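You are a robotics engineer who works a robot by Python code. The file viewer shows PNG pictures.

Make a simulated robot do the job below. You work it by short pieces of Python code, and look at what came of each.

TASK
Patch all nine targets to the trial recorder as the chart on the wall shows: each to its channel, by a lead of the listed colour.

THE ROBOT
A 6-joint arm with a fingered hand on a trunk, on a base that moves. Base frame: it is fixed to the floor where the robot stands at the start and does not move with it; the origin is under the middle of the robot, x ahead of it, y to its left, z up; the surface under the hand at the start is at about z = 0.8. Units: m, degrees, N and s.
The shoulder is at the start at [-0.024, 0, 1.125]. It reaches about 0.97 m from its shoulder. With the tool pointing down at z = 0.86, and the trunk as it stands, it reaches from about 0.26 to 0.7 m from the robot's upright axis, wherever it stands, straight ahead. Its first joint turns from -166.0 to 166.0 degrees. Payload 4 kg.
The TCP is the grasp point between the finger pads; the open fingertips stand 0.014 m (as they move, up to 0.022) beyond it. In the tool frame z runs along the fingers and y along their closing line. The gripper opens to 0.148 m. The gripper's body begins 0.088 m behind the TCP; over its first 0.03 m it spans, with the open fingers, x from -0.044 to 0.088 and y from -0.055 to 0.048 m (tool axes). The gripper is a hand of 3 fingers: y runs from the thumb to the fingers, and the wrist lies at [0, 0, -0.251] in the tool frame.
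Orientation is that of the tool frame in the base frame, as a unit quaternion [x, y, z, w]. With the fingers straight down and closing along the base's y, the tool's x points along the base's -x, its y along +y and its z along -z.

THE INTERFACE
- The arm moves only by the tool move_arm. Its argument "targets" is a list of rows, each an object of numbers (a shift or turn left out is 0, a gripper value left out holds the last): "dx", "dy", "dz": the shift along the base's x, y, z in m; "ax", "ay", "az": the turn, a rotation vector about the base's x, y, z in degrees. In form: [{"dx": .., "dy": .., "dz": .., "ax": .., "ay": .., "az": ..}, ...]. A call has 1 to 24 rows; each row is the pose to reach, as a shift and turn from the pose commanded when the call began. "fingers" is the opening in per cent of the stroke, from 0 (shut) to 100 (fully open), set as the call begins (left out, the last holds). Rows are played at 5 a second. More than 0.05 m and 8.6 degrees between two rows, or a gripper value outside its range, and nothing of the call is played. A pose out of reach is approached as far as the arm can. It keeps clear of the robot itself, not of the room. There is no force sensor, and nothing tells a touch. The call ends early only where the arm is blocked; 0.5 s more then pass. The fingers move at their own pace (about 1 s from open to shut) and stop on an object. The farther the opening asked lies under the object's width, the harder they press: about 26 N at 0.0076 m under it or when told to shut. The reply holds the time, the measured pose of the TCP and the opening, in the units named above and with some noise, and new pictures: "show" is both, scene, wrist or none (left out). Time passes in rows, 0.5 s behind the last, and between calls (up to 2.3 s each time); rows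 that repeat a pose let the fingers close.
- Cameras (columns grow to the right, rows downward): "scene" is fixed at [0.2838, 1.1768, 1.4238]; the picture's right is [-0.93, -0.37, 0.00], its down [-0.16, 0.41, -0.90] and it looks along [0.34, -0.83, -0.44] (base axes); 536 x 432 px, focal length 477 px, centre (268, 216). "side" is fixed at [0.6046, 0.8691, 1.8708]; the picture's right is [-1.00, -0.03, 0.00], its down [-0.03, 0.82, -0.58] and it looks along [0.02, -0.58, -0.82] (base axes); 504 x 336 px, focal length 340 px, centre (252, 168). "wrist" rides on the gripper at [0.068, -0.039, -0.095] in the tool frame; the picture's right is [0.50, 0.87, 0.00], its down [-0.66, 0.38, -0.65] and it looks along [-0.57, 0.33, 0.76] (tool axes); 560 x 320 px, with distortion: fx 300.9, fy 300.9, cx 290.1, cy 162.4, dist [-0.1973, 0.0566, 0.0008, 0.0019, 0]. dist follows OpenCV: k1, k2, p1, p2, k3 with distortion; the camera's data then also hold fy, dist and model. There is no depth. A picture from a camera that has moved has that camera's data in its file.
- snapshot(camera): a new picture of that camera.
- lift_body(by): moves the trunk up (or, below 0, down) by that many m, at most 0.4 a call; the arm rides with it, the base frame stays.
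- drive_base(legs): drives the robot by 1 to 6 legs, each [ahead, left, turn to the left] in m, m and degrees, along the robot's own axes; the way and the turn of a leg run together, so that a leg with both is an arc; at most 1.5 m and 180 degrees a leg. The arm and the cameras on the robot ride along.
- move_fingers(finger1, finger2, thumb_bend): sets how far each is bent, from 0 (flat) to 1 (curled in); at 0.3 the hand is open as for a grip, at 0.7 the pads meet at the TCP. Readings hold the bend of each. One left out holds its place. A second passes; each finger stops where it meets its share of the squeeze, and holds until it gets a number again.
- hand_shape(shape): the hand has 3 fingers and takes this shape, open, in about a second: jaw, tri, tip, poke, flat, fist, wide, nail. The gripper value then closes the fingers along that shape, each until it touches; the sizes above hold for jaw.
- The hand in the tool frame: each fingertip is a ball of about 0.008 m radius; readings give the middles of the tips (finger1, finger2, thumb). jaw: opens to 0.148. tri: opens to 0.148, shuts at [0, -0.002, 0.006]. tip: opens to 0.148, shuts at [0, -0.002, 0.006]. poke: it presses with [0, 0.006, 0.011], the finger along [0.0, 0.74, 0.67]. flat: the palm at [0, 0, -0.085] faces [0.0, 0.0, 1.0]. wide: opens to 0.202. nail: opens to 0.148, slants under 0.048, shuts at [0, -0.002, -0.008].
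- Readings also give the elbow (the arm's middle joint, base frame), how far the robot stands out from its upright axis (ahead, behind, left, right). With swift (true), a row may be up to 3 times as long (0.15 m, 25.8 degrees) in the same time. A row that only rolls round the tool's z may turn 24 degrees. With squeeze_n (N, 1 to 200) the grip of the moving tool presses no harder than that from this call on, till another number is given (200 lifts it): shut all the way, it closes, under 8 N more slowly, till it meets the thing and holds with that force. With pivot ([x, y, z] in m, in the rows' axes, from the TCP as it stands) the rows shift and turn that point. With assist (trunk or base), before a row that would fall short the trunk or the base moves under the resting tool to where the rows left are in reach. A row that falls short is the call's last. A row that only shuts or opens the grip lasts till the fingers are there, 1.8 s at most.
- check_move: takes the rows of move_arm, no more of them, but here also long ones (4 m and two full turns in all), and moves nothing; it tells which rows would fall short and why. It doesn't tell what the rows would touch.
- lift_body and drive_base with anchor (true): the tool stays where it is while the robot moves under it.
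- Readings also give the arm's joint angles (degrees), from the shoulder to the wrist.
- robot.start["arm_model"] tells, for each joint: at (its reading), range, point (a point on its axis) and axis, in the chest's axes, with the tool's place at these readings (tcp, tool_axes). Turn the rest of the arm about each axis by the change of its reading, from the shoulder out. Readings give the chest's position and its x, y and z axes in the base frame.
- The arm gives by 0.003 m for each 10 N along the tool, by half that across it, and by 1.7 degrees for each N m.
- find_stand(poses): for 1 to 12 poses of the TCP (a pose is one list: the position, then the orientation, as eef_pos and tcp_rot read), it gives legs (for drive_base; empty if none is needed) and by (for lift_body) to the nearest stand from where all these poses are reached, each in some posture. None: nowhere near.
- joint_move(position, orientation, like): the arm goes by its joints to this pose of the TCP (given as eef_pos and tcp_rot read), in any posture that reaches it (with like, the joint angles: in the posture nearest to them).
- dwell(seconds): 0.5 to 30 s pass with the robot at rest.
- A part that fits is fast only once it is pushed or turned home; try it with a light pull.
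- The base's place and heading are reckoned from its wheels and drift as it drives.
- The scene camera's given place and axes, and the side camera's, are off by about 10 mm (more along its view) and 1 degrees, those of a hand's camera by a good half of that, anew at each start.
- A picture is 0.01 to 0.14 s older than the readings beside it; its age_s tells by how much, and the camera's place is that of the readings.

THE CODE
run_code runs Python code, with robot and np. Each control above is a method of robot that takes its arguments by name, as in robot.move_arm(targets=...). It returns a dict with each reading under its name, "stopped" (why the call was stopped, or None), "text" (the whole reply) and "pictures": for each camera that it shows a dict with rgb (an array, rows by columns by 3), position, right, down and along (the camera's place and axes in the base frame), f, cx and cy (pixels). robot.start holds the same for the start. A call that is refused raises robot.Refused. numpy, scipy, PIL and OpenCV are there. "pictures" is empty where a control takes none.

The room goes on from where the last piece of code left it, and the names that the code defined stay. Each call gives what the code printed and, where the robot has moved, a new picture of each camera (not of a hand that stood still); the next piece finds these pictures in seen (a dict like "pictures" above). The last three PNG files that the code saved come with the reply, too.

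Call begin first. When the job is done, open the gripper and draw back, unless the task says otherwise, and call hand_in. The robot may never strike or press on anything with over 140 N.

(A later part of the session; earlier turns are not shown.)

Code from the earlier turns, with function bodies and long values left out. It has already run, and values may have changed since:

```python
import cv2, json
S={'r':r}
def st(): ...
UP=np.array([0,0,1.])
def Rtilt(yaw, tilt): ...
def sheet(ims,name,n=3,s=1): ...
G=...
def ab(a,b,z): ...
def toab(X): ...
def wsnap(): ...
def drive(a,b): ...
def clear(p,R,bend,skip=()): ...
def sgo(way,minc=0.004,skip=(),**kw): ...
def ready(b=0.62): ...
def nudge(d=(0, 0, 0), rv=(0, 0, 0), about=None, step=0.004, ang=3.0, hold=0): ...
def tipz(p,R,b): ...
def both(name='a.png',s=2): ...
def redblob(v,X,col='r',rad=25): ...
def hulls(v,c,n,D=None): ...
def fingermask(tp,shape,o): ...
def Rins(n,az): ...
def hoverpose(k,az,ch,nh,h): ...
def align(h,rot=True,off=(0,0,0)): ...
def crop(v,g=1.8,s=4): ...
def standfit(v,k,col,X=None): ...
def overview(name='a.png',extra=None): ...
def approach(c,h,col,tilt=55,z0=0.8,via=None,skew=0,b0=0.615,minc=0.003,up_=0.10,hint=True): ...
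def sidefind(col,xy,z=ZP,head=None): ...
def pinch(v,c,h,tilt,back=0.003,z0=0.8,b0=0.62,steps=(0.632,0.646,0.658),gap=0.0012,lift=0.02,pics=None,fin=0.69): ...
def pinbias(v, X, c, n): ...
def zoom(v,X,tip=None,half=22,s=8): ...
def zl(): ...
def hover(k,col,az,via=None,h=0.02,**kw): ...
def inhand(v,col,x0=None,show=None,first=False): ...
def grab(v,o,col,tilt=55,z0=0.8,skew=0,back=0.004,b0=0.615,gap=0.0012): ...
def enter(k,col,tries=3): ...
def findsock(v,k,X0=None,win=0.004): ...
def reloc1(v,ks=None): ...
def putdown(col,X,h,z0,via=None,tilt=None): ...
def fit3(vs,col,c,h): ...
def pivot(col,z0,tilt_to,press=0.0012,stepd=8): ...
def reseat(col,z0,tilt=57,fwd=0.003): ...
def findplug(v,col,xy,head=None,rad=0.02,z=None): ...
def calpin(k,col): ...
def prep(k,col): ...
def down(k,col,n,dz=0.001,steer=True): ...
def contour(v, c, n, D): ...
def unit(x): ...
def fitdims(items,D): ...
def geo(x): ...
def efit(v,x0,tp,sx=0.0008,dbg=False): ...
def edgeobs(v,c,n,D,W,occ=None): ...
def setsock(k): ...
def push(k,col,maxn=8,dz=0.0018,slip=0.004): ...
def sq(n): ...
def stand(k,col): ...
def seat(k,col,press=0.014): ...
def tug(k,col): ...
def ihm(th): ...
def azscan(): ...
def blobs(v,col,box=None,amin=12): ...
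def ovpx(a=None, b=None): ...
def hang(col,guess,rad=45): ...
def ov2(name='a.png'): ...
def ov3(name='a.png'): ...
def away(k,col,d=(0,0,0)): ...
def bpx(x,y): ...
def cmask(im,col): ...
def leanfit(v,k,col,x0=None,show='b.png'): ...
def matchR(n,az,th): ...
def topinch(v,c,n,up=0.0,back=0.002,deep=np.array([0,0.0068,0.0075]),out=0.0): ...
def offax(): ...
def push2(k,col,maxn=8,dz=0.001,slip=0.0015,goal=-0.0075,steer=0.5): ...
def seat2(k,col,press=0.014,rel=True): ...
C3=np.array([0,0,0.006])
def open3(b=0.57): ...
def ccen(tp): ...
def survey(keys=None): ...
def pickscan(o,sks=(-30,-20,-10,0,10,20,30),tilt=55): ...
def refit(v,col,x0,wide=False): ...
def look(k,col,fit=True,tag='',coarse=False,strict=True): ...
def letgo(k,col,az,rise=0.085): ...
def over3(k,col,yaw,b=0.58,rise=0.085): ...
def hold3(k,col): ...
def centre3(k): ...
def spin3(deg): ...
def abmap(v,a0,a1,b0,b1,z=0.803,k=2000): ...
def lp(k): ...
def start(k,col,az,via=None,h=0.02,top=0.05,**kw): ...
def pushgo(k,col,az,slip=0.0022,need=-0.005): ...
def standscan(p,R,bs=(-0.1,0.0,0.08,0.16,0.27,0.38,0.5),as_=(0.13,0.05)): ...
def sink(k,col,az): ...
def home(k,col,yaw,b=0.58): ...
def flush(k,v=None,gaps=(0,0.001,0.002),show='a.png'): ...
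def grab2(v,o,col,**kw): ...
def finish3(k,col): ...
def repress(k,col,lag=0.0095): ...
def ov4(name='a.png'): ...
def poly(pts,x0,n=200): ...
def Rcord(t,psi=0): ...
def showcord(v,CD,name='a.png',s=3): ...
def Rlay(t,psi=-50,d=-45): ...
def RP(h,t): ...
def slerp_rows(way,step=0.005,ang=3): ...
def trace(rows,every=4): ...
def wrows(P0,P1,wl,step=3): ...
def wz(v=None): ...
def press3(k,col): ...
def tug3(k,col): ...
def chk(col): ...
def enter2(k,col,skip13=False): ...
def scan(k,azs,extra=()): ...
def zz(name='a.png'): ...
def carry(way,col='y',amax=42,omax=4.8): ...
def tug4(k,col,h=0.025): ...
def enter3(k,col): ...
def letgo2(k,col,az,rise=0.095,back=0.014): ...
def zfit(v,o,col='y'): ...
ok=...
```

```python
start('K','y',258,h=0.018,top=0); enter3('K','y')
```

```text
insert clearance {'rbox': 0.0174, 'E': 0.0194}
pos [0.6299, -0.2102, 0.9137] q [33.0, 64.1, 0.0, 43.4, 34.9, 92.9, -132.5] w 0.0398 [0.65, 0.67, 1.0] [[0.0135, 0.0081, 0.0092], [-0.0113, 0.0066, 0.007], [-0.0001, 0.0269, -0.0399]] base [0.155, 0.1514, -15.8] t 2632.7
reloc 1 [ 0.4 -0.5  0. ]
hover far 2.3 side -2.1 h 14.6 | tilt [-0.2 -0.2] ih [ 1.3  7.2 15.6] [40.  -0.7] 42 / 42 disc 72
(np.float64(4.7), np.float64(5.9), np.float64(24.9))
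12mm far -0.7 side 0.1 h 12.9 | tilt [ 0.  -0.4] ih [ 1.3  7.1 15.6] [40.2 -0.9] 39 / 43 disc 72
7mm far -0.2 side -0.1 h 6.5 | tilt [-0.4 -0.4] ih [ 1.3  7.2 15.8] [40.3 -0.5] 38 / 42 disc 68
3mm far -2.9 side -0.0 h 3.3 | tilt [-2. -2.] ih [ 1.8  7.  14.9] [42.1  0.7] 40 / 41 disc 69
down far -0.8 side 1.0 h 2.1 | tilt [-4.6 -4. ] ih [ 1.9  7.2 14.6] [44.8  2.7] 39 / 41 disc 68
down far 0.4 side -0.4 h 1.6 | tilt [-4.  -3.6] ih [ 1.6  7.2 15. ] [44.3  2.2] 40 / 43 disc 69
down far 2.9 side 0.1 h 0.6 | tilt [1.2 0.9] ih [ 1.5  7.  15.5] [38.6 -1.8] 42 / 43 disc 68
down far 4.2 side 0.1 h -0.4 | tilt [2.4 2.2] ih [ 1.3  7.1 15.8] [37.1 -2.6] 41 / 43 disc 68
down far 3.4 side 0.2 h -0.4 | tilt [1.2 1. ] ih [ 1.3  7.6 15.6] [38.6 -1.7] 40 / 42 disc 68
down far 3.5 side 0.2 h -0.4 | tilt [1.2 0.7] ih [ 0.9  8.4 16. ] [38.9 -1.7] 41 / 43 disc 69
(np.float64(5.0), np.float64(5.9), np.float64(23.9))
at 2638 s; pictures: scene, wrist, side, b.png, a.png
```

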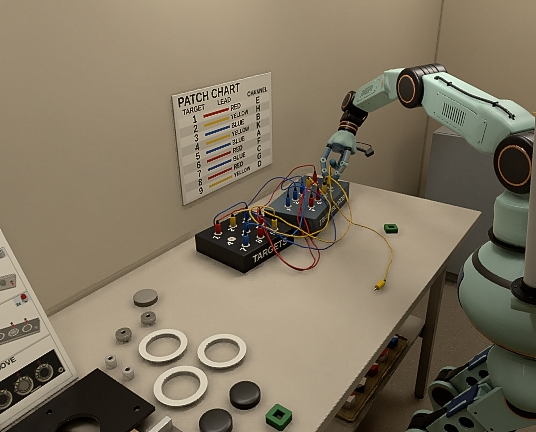

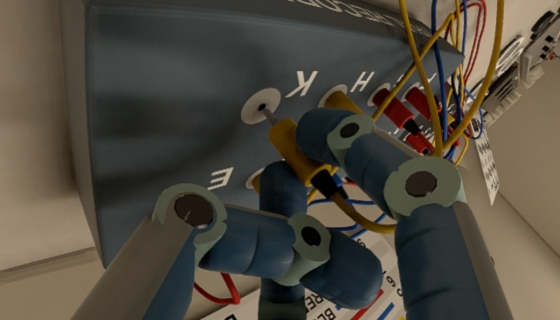

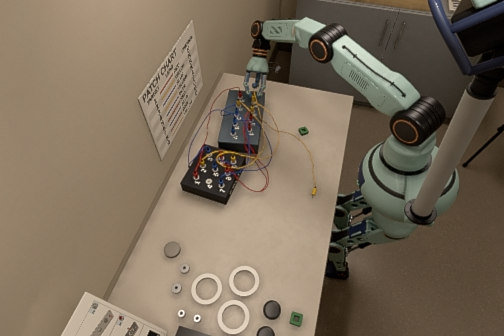

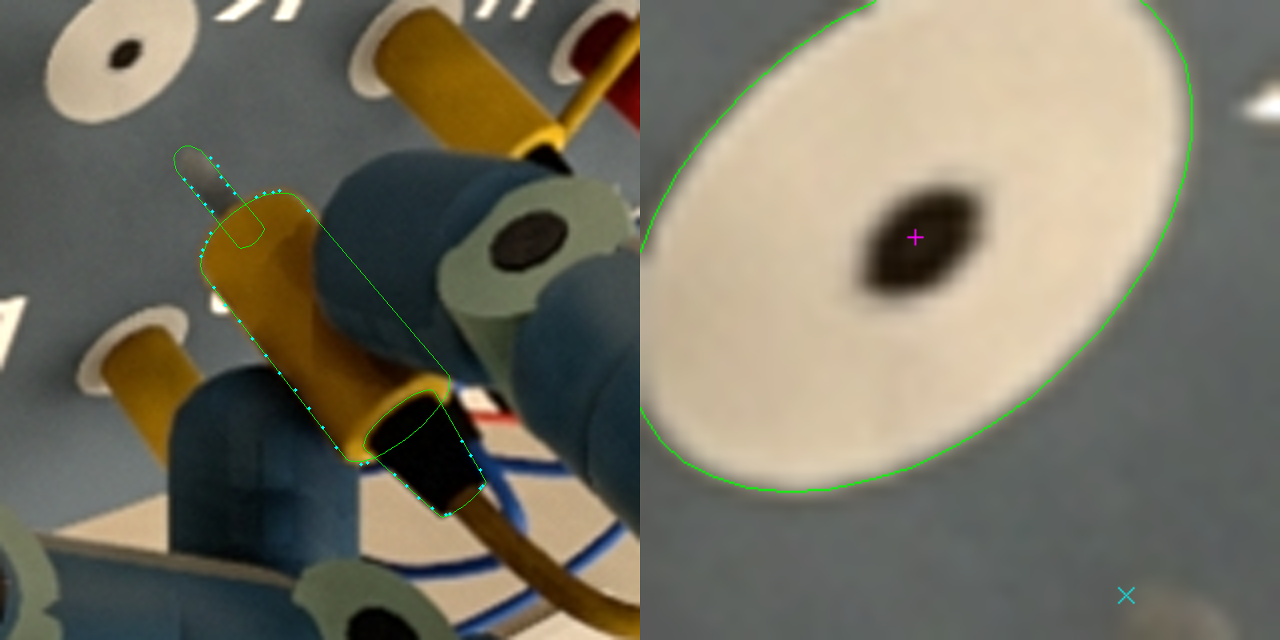

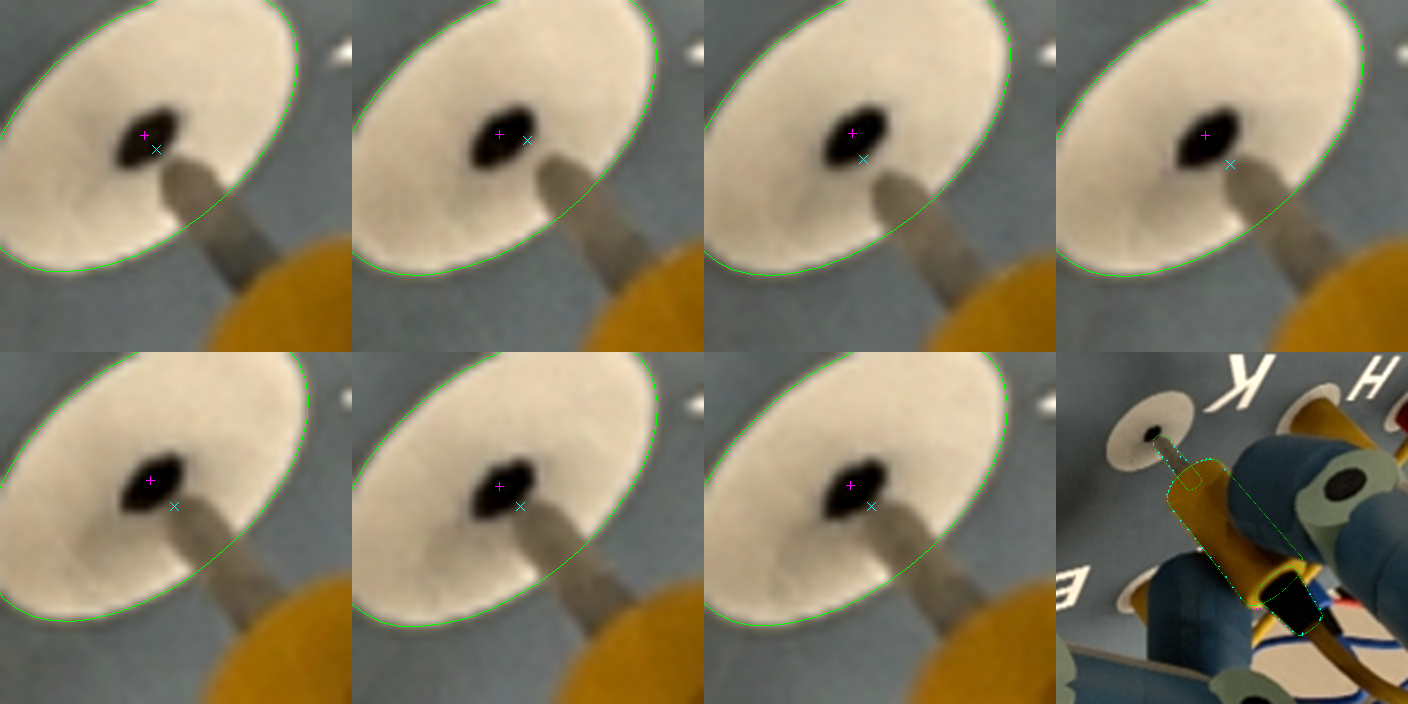

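```python
L=S['L']; d=(L['X']-L['tip'])*[1,1,0]
nudge(UP*0.004,step=0.002); look('K','y',tag='up',strict=False); ims=[zl()]
nudge(d*0.95,step=0.002); look('K','y',tag='shift',strict=False); ims.append(zl())
for i in range(4):
    ims+=down('K','y',1,steer=False)
    if S['L']['h']<-0.0014: break
sheet(ims+[cv2.resize(S['dbg'],(352,352))],'a.png',4,1.0); print(offax())
```

```text
up far 2.0 side 0.9 h 2.0 | tilt [-2.  -1.8] ih [ 1.4  7.9 15.4] [42.   0.7] 40 / 44 disc 68
shift far 0.6 side 0.8 h 1.3 | tilt [-0.3 -0.3] ih [ 0.8  8.1 16.4] [40.2 -0.6] 39 / 43 disc 68
down far 0.2 side 0.7 h 0.4 | tilt [-0.4 -0.4] ih [ 0.7  8.1 16.6] [40.3 -0.5] 40 / 42 disc 68
down far 1.1 side 0.8 h -1.1 | tilt [-0.1  0.1] ih [ 0.7  8.1 16.6] [39.7 -0.8] 40 / 42 disc 68
down far 1.0 side 0.7 h -1.2 | tilt [-0.5 -0.3] ih [ 0.6  8.1 16.8] [40.2 -0.4] 40 / 42 disc 68
down far -0.1 side -0.4 h -1.9 | tilt [-0.1 -0. ] ih [ 1.   8.  16.2] [39.8 -0.8] 40 / 43 disc 68
(np.float64(4.9), np.float64(6.3), np.float64(23.9))
at 2642 s; pictures: scene, wrist, side, a.png
```

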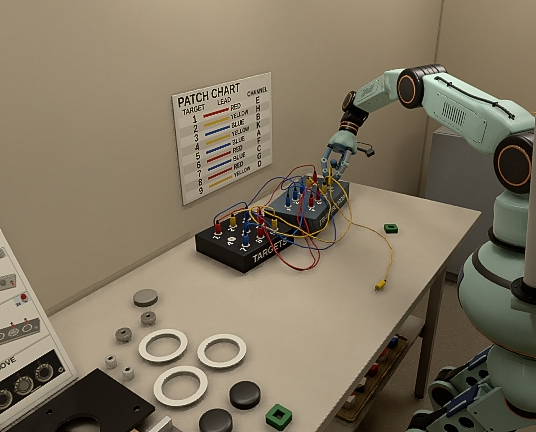

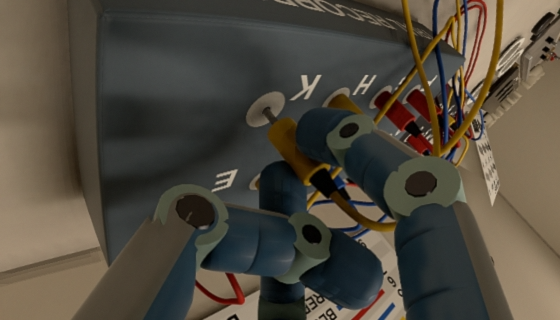

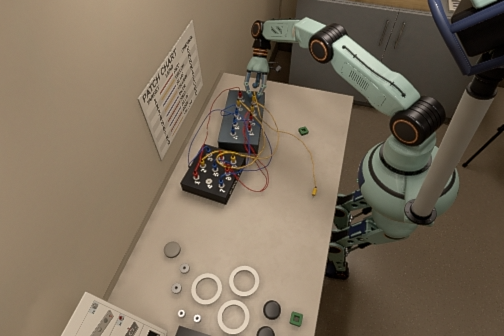

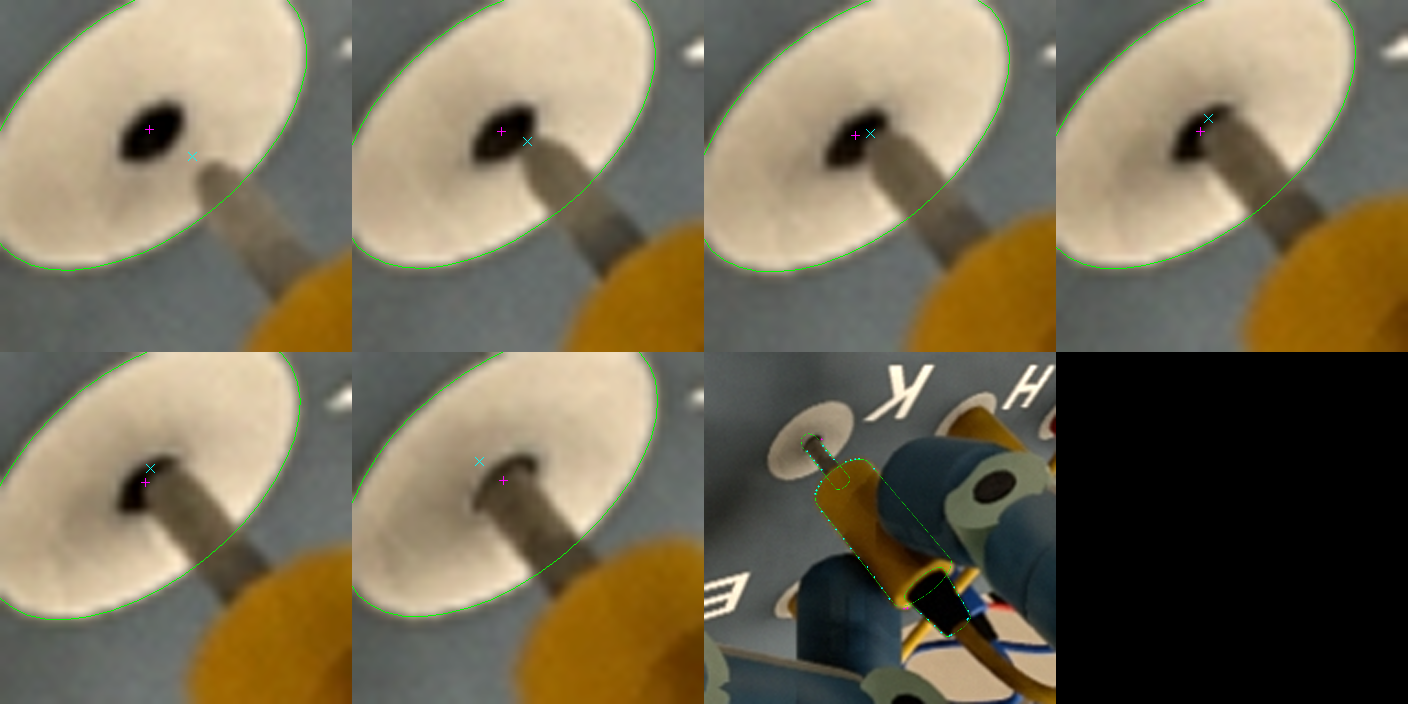

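```python
def push3(k,col,n=7,goal=-0.0064):
    ims=[]; z0=S['L']['v']['tool'][0][2]; x0=S['ih'][2].copy()
    for i in range(n):
        L=S['L']; c_=(L['X']-L['c'])*[1,1,0]; c_-=L['e']*(c_@L['e'])*0.6; c_*=0.4; c_*=min(1,0.0004/max(np.linalg.norm(c_),1e-9))
        nudge(c_-UP*0.001,step=0.002); look(k,col,tag='push',strict=False); ims.append(zl()); a=offax(); print('    down %.1f'%((z0-S['L']['v']['tool'][0][2])*1000),*a)
        if S['L']['h']<goal or a[0]>6.3 or a[2]<21 or np.abs(S['L']['n'][:2]).max()>0.14: break
    sheet(ims+[cv2.resize(S['dbg'],(352,352))],'d.png',4,1.0)
push3('K','y')
```

```text
push far -1.1 side -0.1 h -2.6 | tilt [-0.6 -1. ] ih [ 0.9  8.3 16.1] [40.9 -0.5] 41 / 43 disc 66
    down 1.3 5.1 5.9 23.9
push far -1.3 side -0.1 h -2.7 | tilt [ 0.2 -1.6] ih [ 1.1  8.  15.8] [41.4 -1.3] 40 / 43 disc 65
    down 1.1 4.8 5.8 23.9
push far -1.0 side -0.2 h -3.3 | tilt [-1.3 -1.9] ih [ 1.2  8.  15.7] [42.  0.] 39 / 43 disc 64
    down 1.9 4.8 5.7 23.9
push far 0.1 side -0.1 h -5.0 | tilt [-0.5 -1.2] ih [ 1.4  8.1 15.2] [41.1 -0.7] 35 / 42 disc 61
    down 4.2 4.5 5.3 23.9
push far -0.5 side -0.1 h -4.9 | tilt [-1.3 -1.1] ih [ 1.5  8.2 15. ] [41.1  0.2] 36 / 42 disc 60
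    down 4.5 4.4 5.1 23.9
push far -1.8 side -0.3 h -6.8 | tilt [-1.9 -3.5] ih [ 1.2  8.2 15.4] [43.7  0.2] 36 / 41 disc 56
    down 5.2 4.9 5.3 23.9
at 2647 s; pictures: scene, wrist, side, d.png
```

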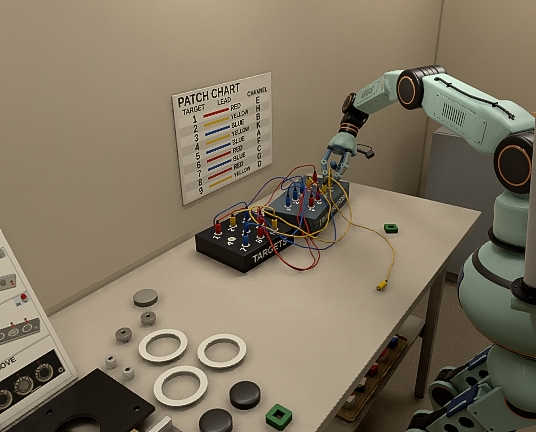

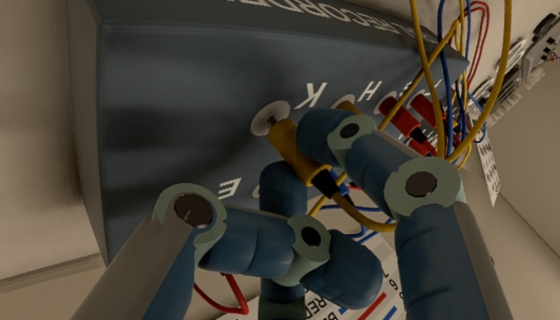

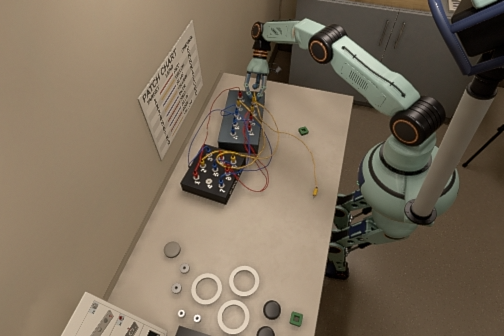

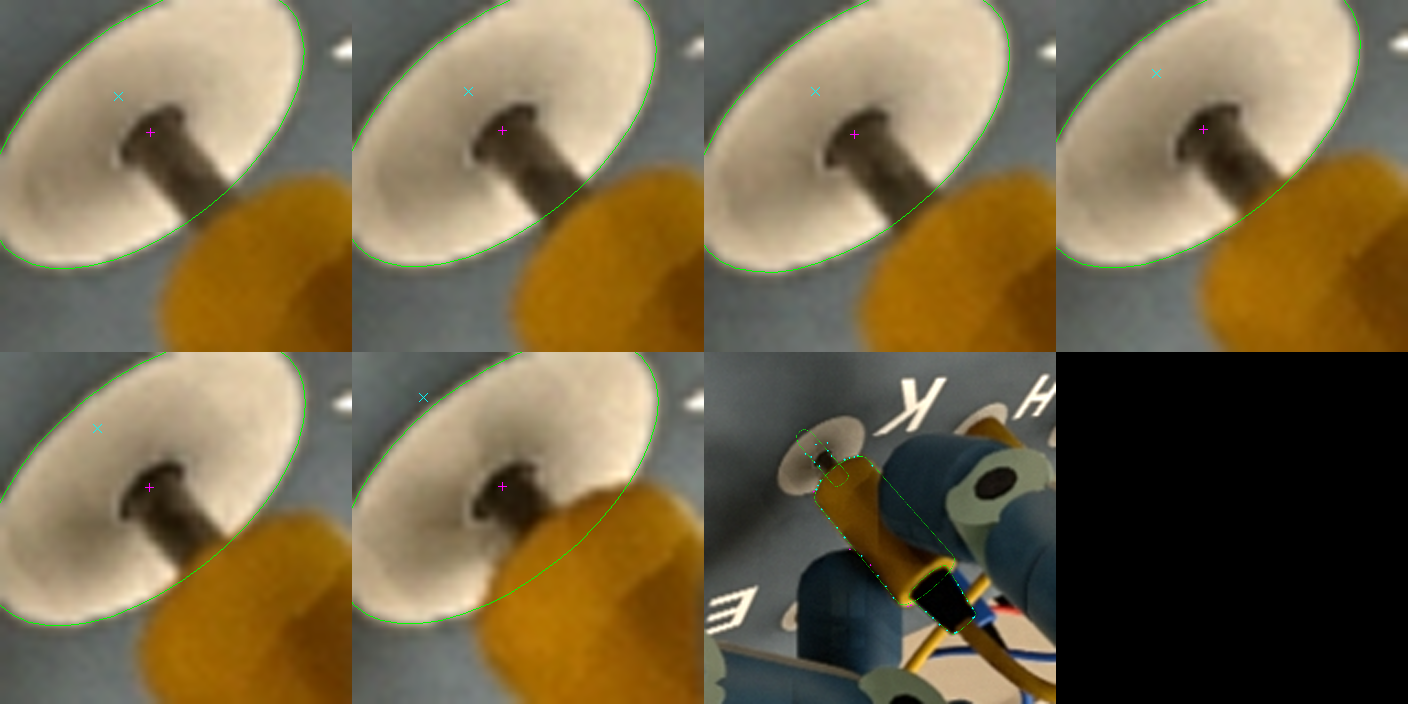

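```python
letgo2('K','y',258); st()
for yaw in range(-120,0,10):
    R=Rtilt(yaw,0); print(yaw, clear(G['K']+UP*0.034-R@C3,R,[0.62]*3))
```

```text
lean 9.0 toward az 53 depth 8.2
pos [0.6309, -0.1951, 1.0039] q [20.3, 35.2, 0.0, 74.0, 2.8, 63.3, -114.7] w 0.0364 [0.62, 0.62, 1.0] [[0.0194, 0.011, 0.0059], [-0.0189, 0.0107, 0.0057], [-0.0001, 0.0277, -0.0378]] base [0.155, 0.1514, -15.8] t 2657.2
-120 {'E': 0.0235, 'D': 0.0177, 'H': 0.017}
-110 {'D': 0.0143, 'H': 0.023}
-100 {'D': 0.0135}
-90 {'D': 0.0158}
-80 {'D': 0.0204, 'H': 0.0228}
-70 {'H': 0.0167}
-60 {'H': 0.0099}
-50 {'E': 0.02, 'H': 0.0038}
-40 {'E': 0.0156, 'H': -0.0003}
-30 {'E': 0.0135, 'H': -0.0002}
-20 {'E': 0.0144, 'H': 0.004}
-10 {'E': 0.0181, 'D': 0.0231, 'H': 0.0101}
at 2657 s; pictures: scene, wrist, side, a.png, b.png, c.png
```

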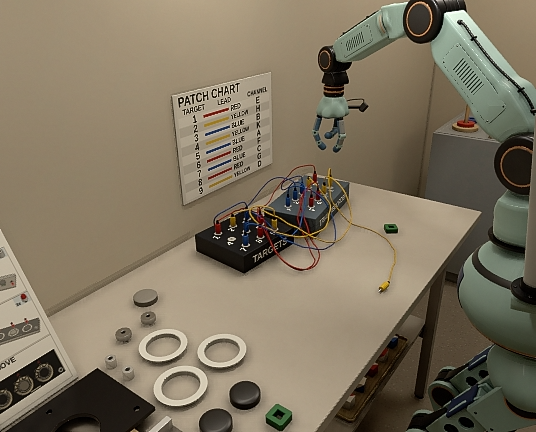

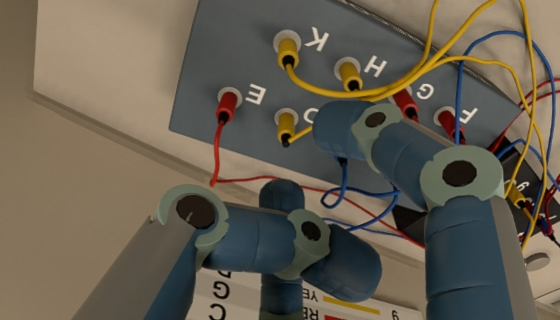

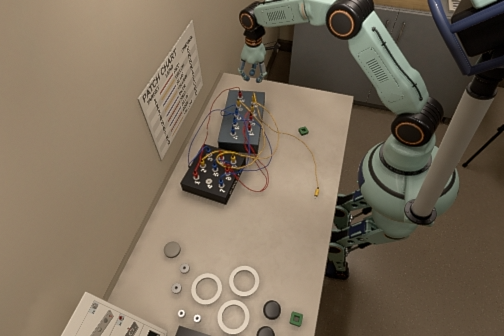

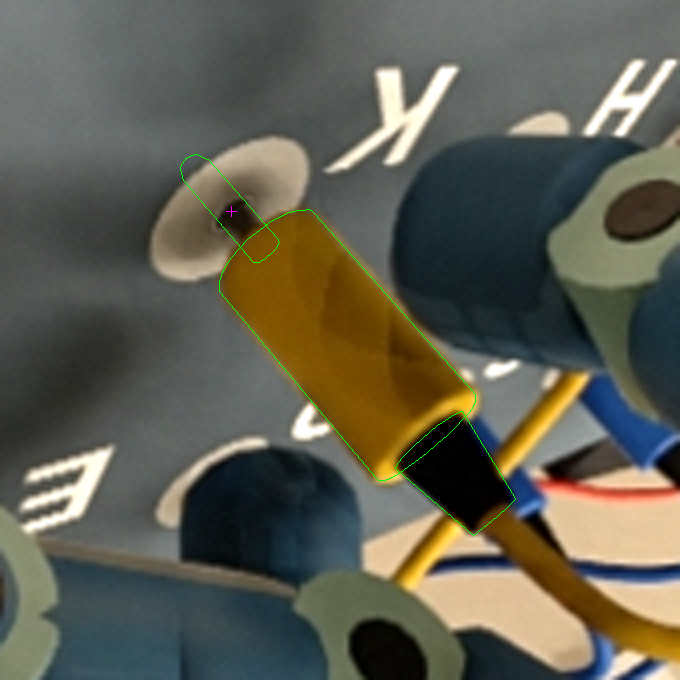

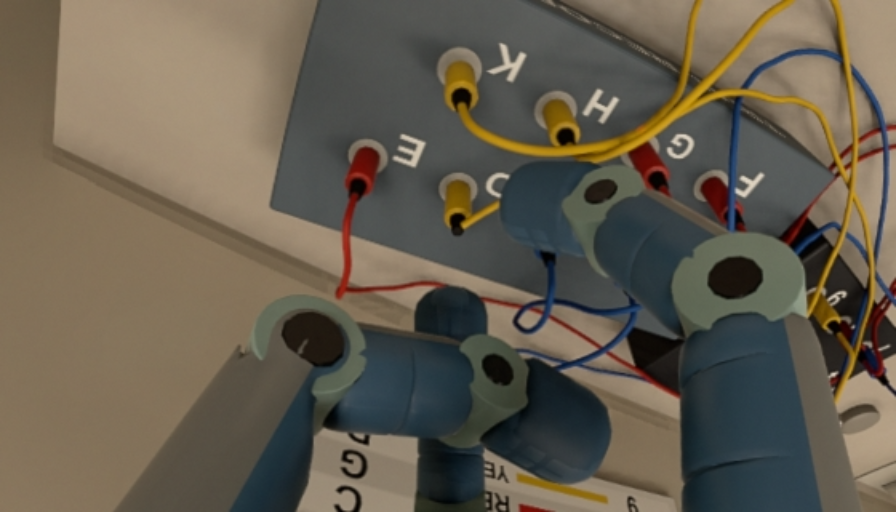

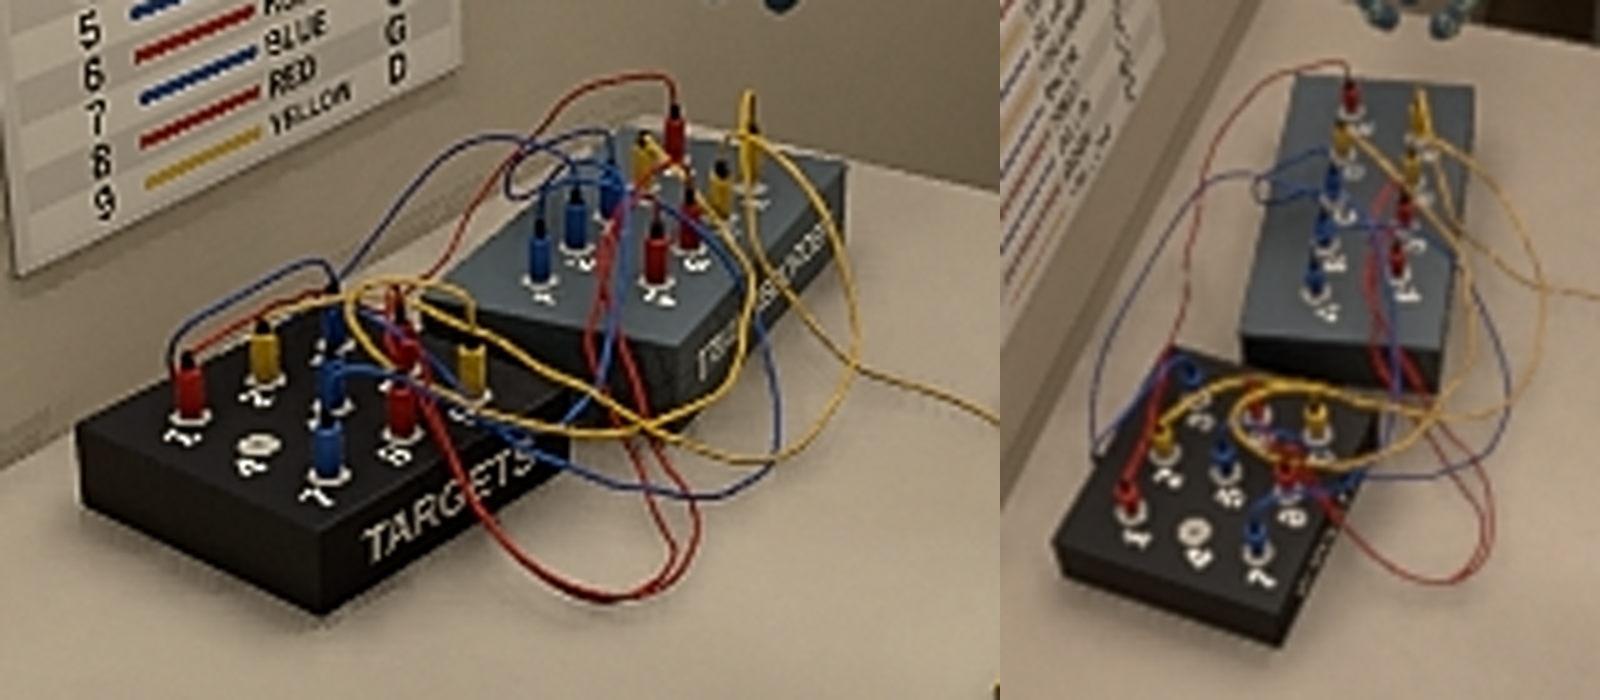

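```python
over3('K','y',-80,0.615,rise=0.095)
```

```text
{'D': 0.0199, 'H': 0.0226}
fingers at [0.61, 0.61, 0.6]
reloc 1 [ 0.7 -0.3  0. ]
lean 3.5 toward az 62 depth 7.6
at 2669 s; pictures: scene, wrist, side, b.png, c.png
```

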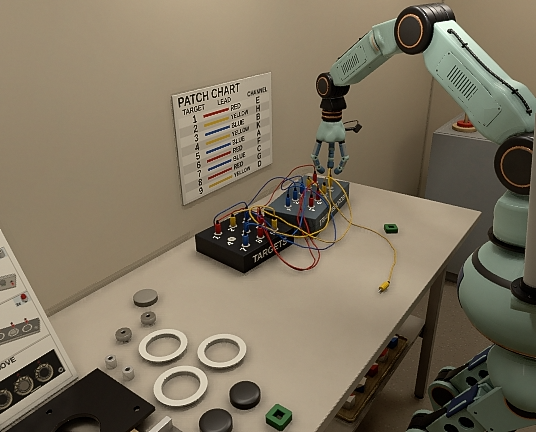

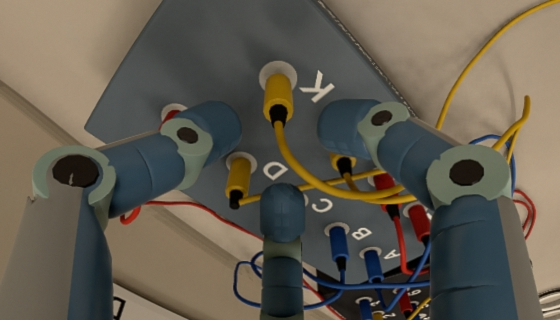

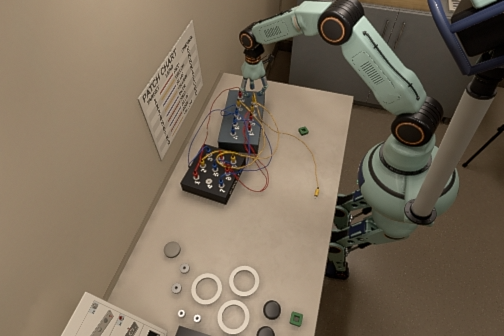

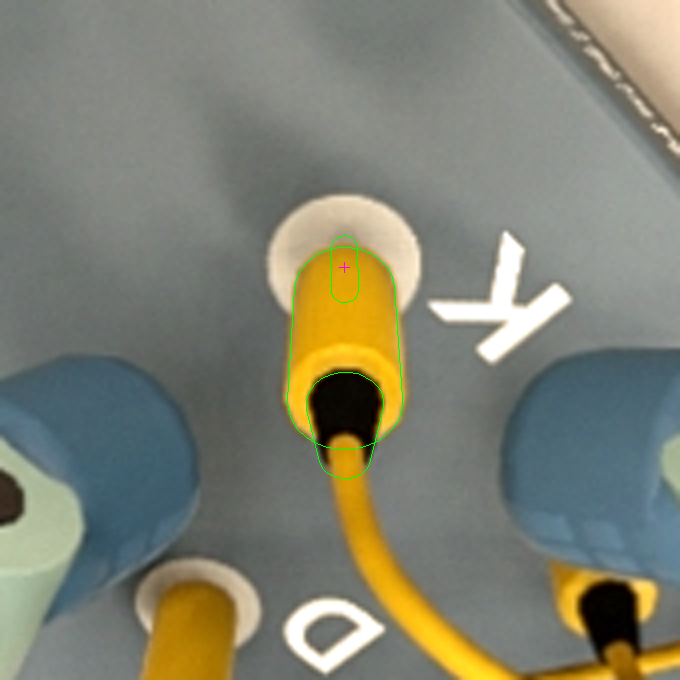

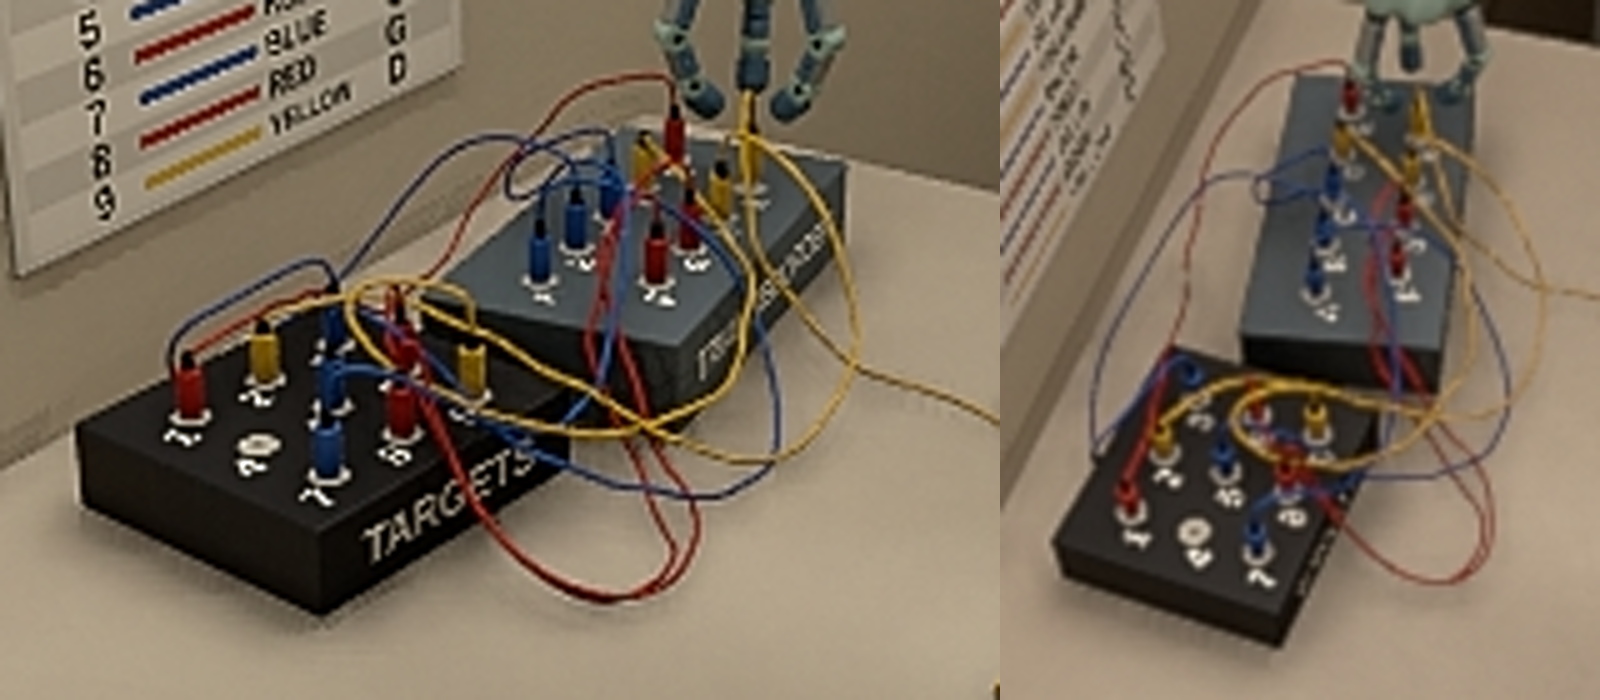

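```python
hold3('K','y')
if 0.038<S['h0']<0.045 and min(S['r']['bend'])>0.655: finish3('K','y')
```

```text
[0.68, 0.69, 0.7] [[0.0101, 0.0057, 0.0074], [-0.0081, 0.0053, 0.0066], [-0.0004, -0.009, 0.0067]]
hold at [ 0.3  2.6 41.4]
moved [0.9, 1.8, 3.6, 7.1, 7.6, 8.8] tips end at 32.6
[0.68, 0.69, 0.69] [[0.0098, 0.0041, 0.007], [-0.0082, 0.0069, 0.0047], [0.0002, -0.0093, 0.006]]
gap 0.00075
tug clearance {'rbox': 0.015, 'D': 0.0181, 'H': 0.0207}
[0.67, 0.66, 0.67] [[0.0119, 0.0072, 0.006], [-0.0134, 0.0067, 0.0071], [0.0002, -0.0143, 0.006]]
[0.67, 0.66, 0.67] [[0.0119, 0.0072, 0.006], [-0.0134, 0.0067, 0.0071], [-0.0005, -0.013, 0.0062]]
gap after pull 0.00075
placed {'1': 'r', 'E': 'r', 'B': 'b', '3': 'b', 'F': 'r', '6': 'r', 'G': 'r', '8': 'r', 'A': 'b', '5': 'b', 'C': 'b', '7': 'b', '9': 'y', 'D': 'y', '2': 'y', 'H': 'y', 'K': 'y'}
at 2697 s; pictures: scene, wrist, side, b.png, a.png, c.png
```

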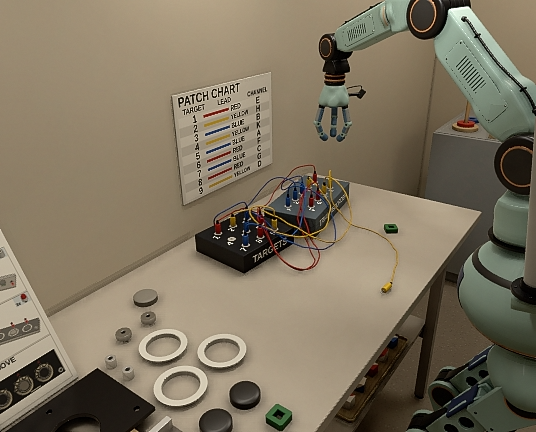

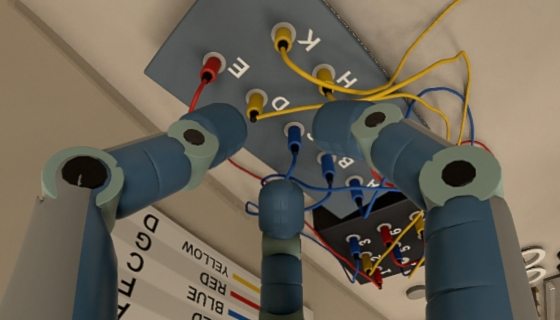

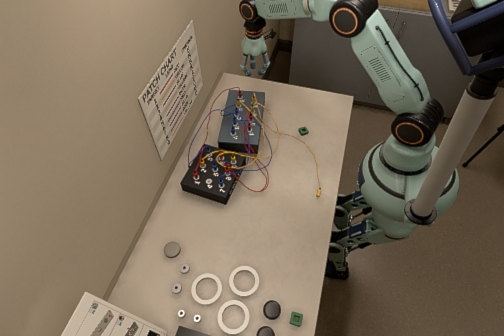

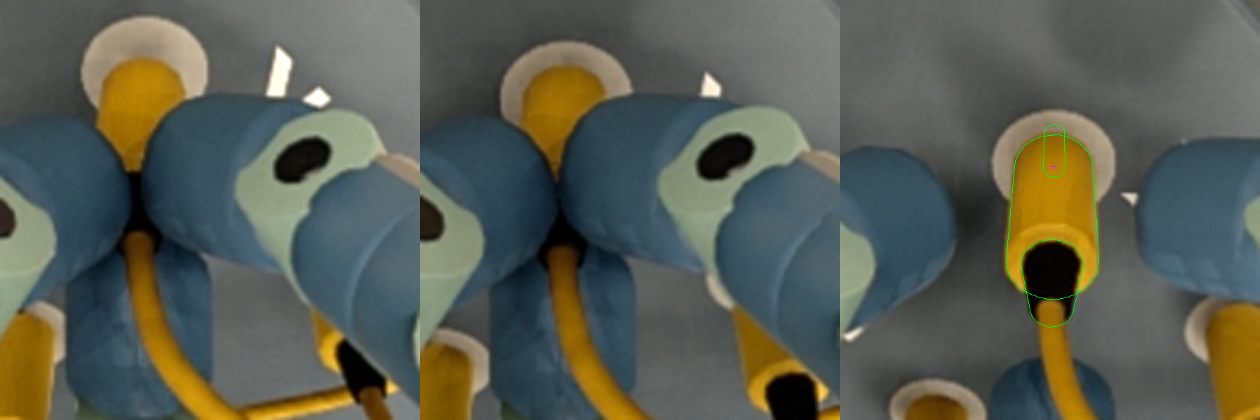

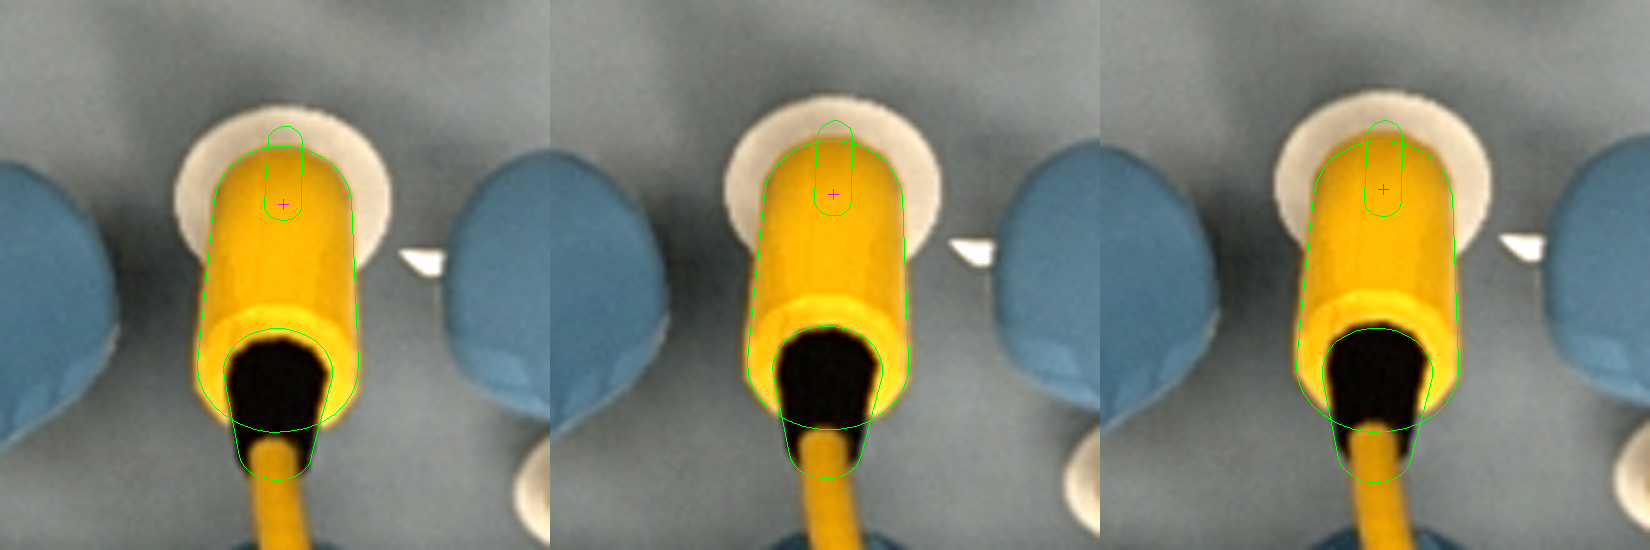

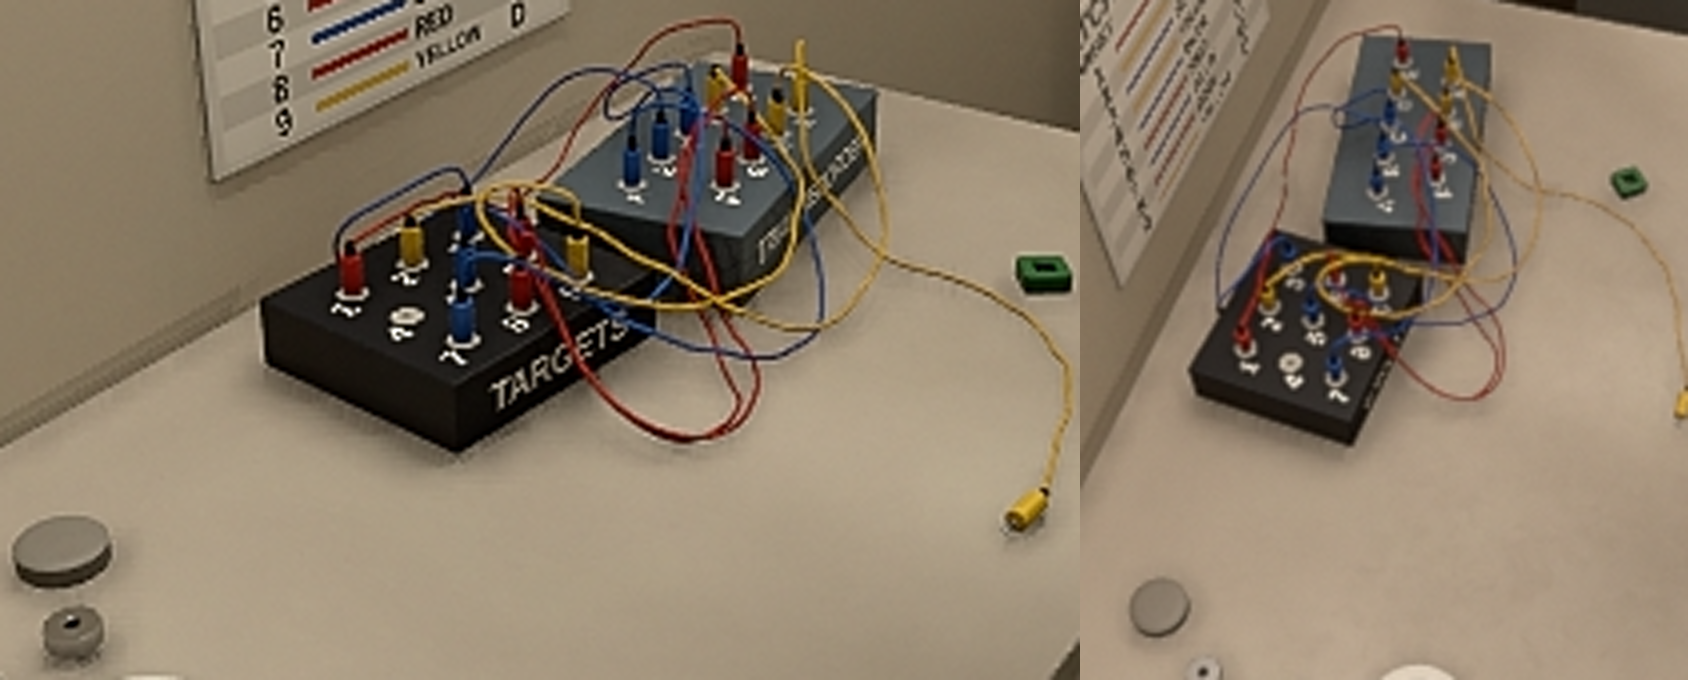

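```python
sgo([(ab(0.58,0.12,1.10),Rtilt(-170,0)),(ab(0.58,0.2,1.10),Rtilt(110,0))]); ready(0.615)
drive(0.10,0.40); reloc1(wsnap())
oL=sidefind('y',ab(0.315,0.31,0)[:2],head=72); print(toab(oL[0]),oL[1]); oL=(oL[0],73)
ch,nh=S['ih'][:2]; scan('4',(55,65,75,85,95,105,115)); pickscan(oL,(0,))
v,o=approach(oL[0],73,'y',via=[(ab(0.45,0.33,1.05),RP(76,30))],skew=0,up_=0.10)
```

```text
drive [[-0.01675093743431171, 0.2076678609026502, 0]] None (array([0.1005, 0.3928]), np.float64(-15.442448612459653))
[0.3167 0.3122 0.806 ] 61.0488817979824
4 55 {'1': 0.0061, '7': 0.0165} [-16.  82.  12. -38. 105. 124.] False
4 65 {'1': 0.0092, '7': 0.0115} [-17.  67.  44. -40.  87. 128.] True
4 75 {'1': 0.0129, '7': 0.0075} [-18.  60.  58. -45.  76. 128.] True
4 85 {'1': 0.0174, '7': 0.0049} [-19.  55.  70. -51.  67. 127.] True
4 95 {'1': 0.0216, '7': 0.0028} [-19.  51.  80. -58.  58. 127.] True
4 105 {'7': 0.0038} [-19.  47.  89. -66.  50. 128.] True
4 115 {'7': 0.0076} [-18.  44.  96. -77.  43. 131.] True
0 [ 48.  49. 125.  46.  59.  -4.] True {}
pos [0.3834, 0.214, 0.8307] q [47.9, 48.2, 0.0, 125.2, 45.6, 60.0, -3.4] w 0.0363 [0.61, 0.61, 0.99] [[0.0211, 0.0128, 0.0055], [-0.0209, 0.0133, 0.0062], [-0.001, 0.0279, -0.0384]] base [0.1941, 0.3489, -15.7] t 2715.0
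plug (array([0.3893, 0.2288, 0.806 ]), np.float64(71.06448400803708)) {'table': -0.0021}
at 2715 s; pictures: scene, wrist, side, b.png
```

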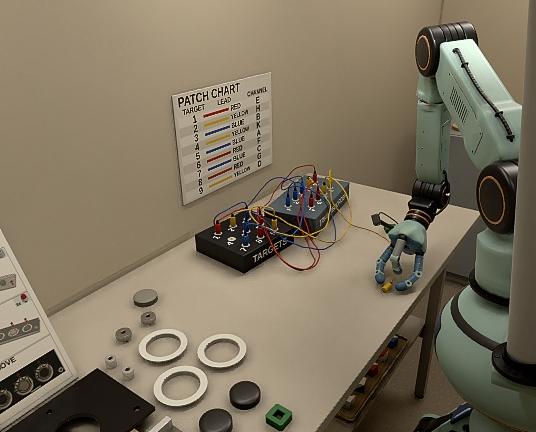

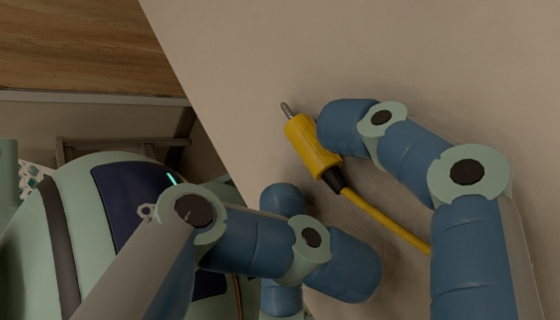

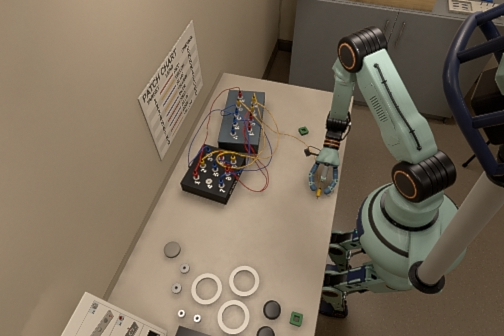

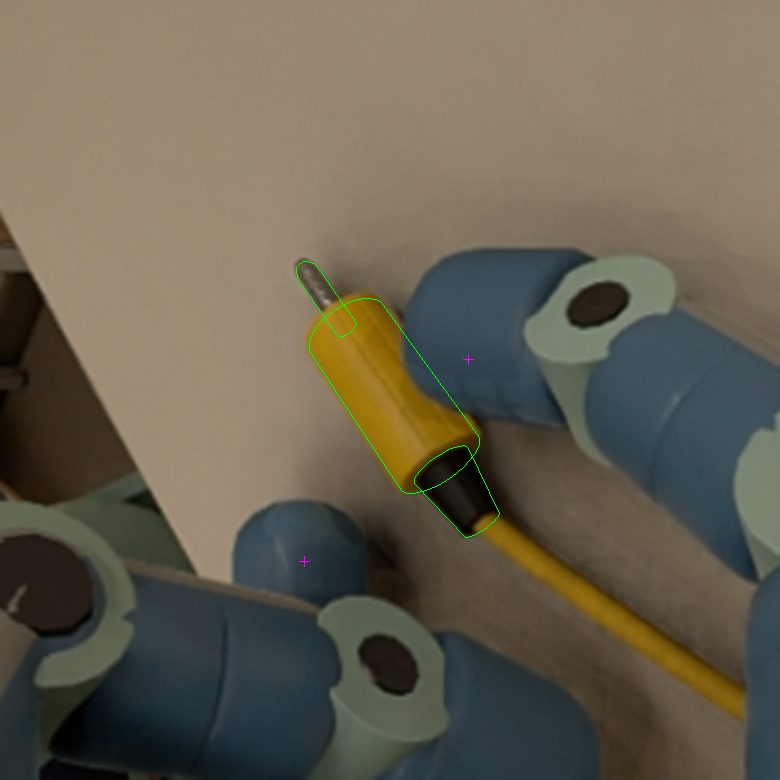

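```python
ok=grab2(v,o,'y',skew=0,back=0.0035,gap=0.0002); print(offax())
```

```text
[[ 21.1  12.8   5.5 -20.4  11.5   5.9]
 [ 18.5   9.5   6.5 -17.5  11.3   5.6]
 [ 17.8   9.6   5.9 -15.7   8.9   6.4]
 [ 15.2   8.    5.6 -14.8   8.5   6.2]
 [ 13.2   7.    8.  -12.2   5.5   7.6]
 [ 11.6   7.7   8.1 -12.8   6.9   8.3]]
in hand [-0.0007  0.0081  0.0138] [36.7  1.5] tips along -0.004 off axis 0.004 sep 0.0244
True [0.0001 0.0075 0.0131] [34.4716 -0.4736] {'sd': np.float64(0.00031194702047215617), 'n': 42, 'tot': 42}
(np.float64(3.0), np.float64(3.9), np.float64(24.4))
at 2723 s; pictures: scene, wrist, side, a.png, b.png
```

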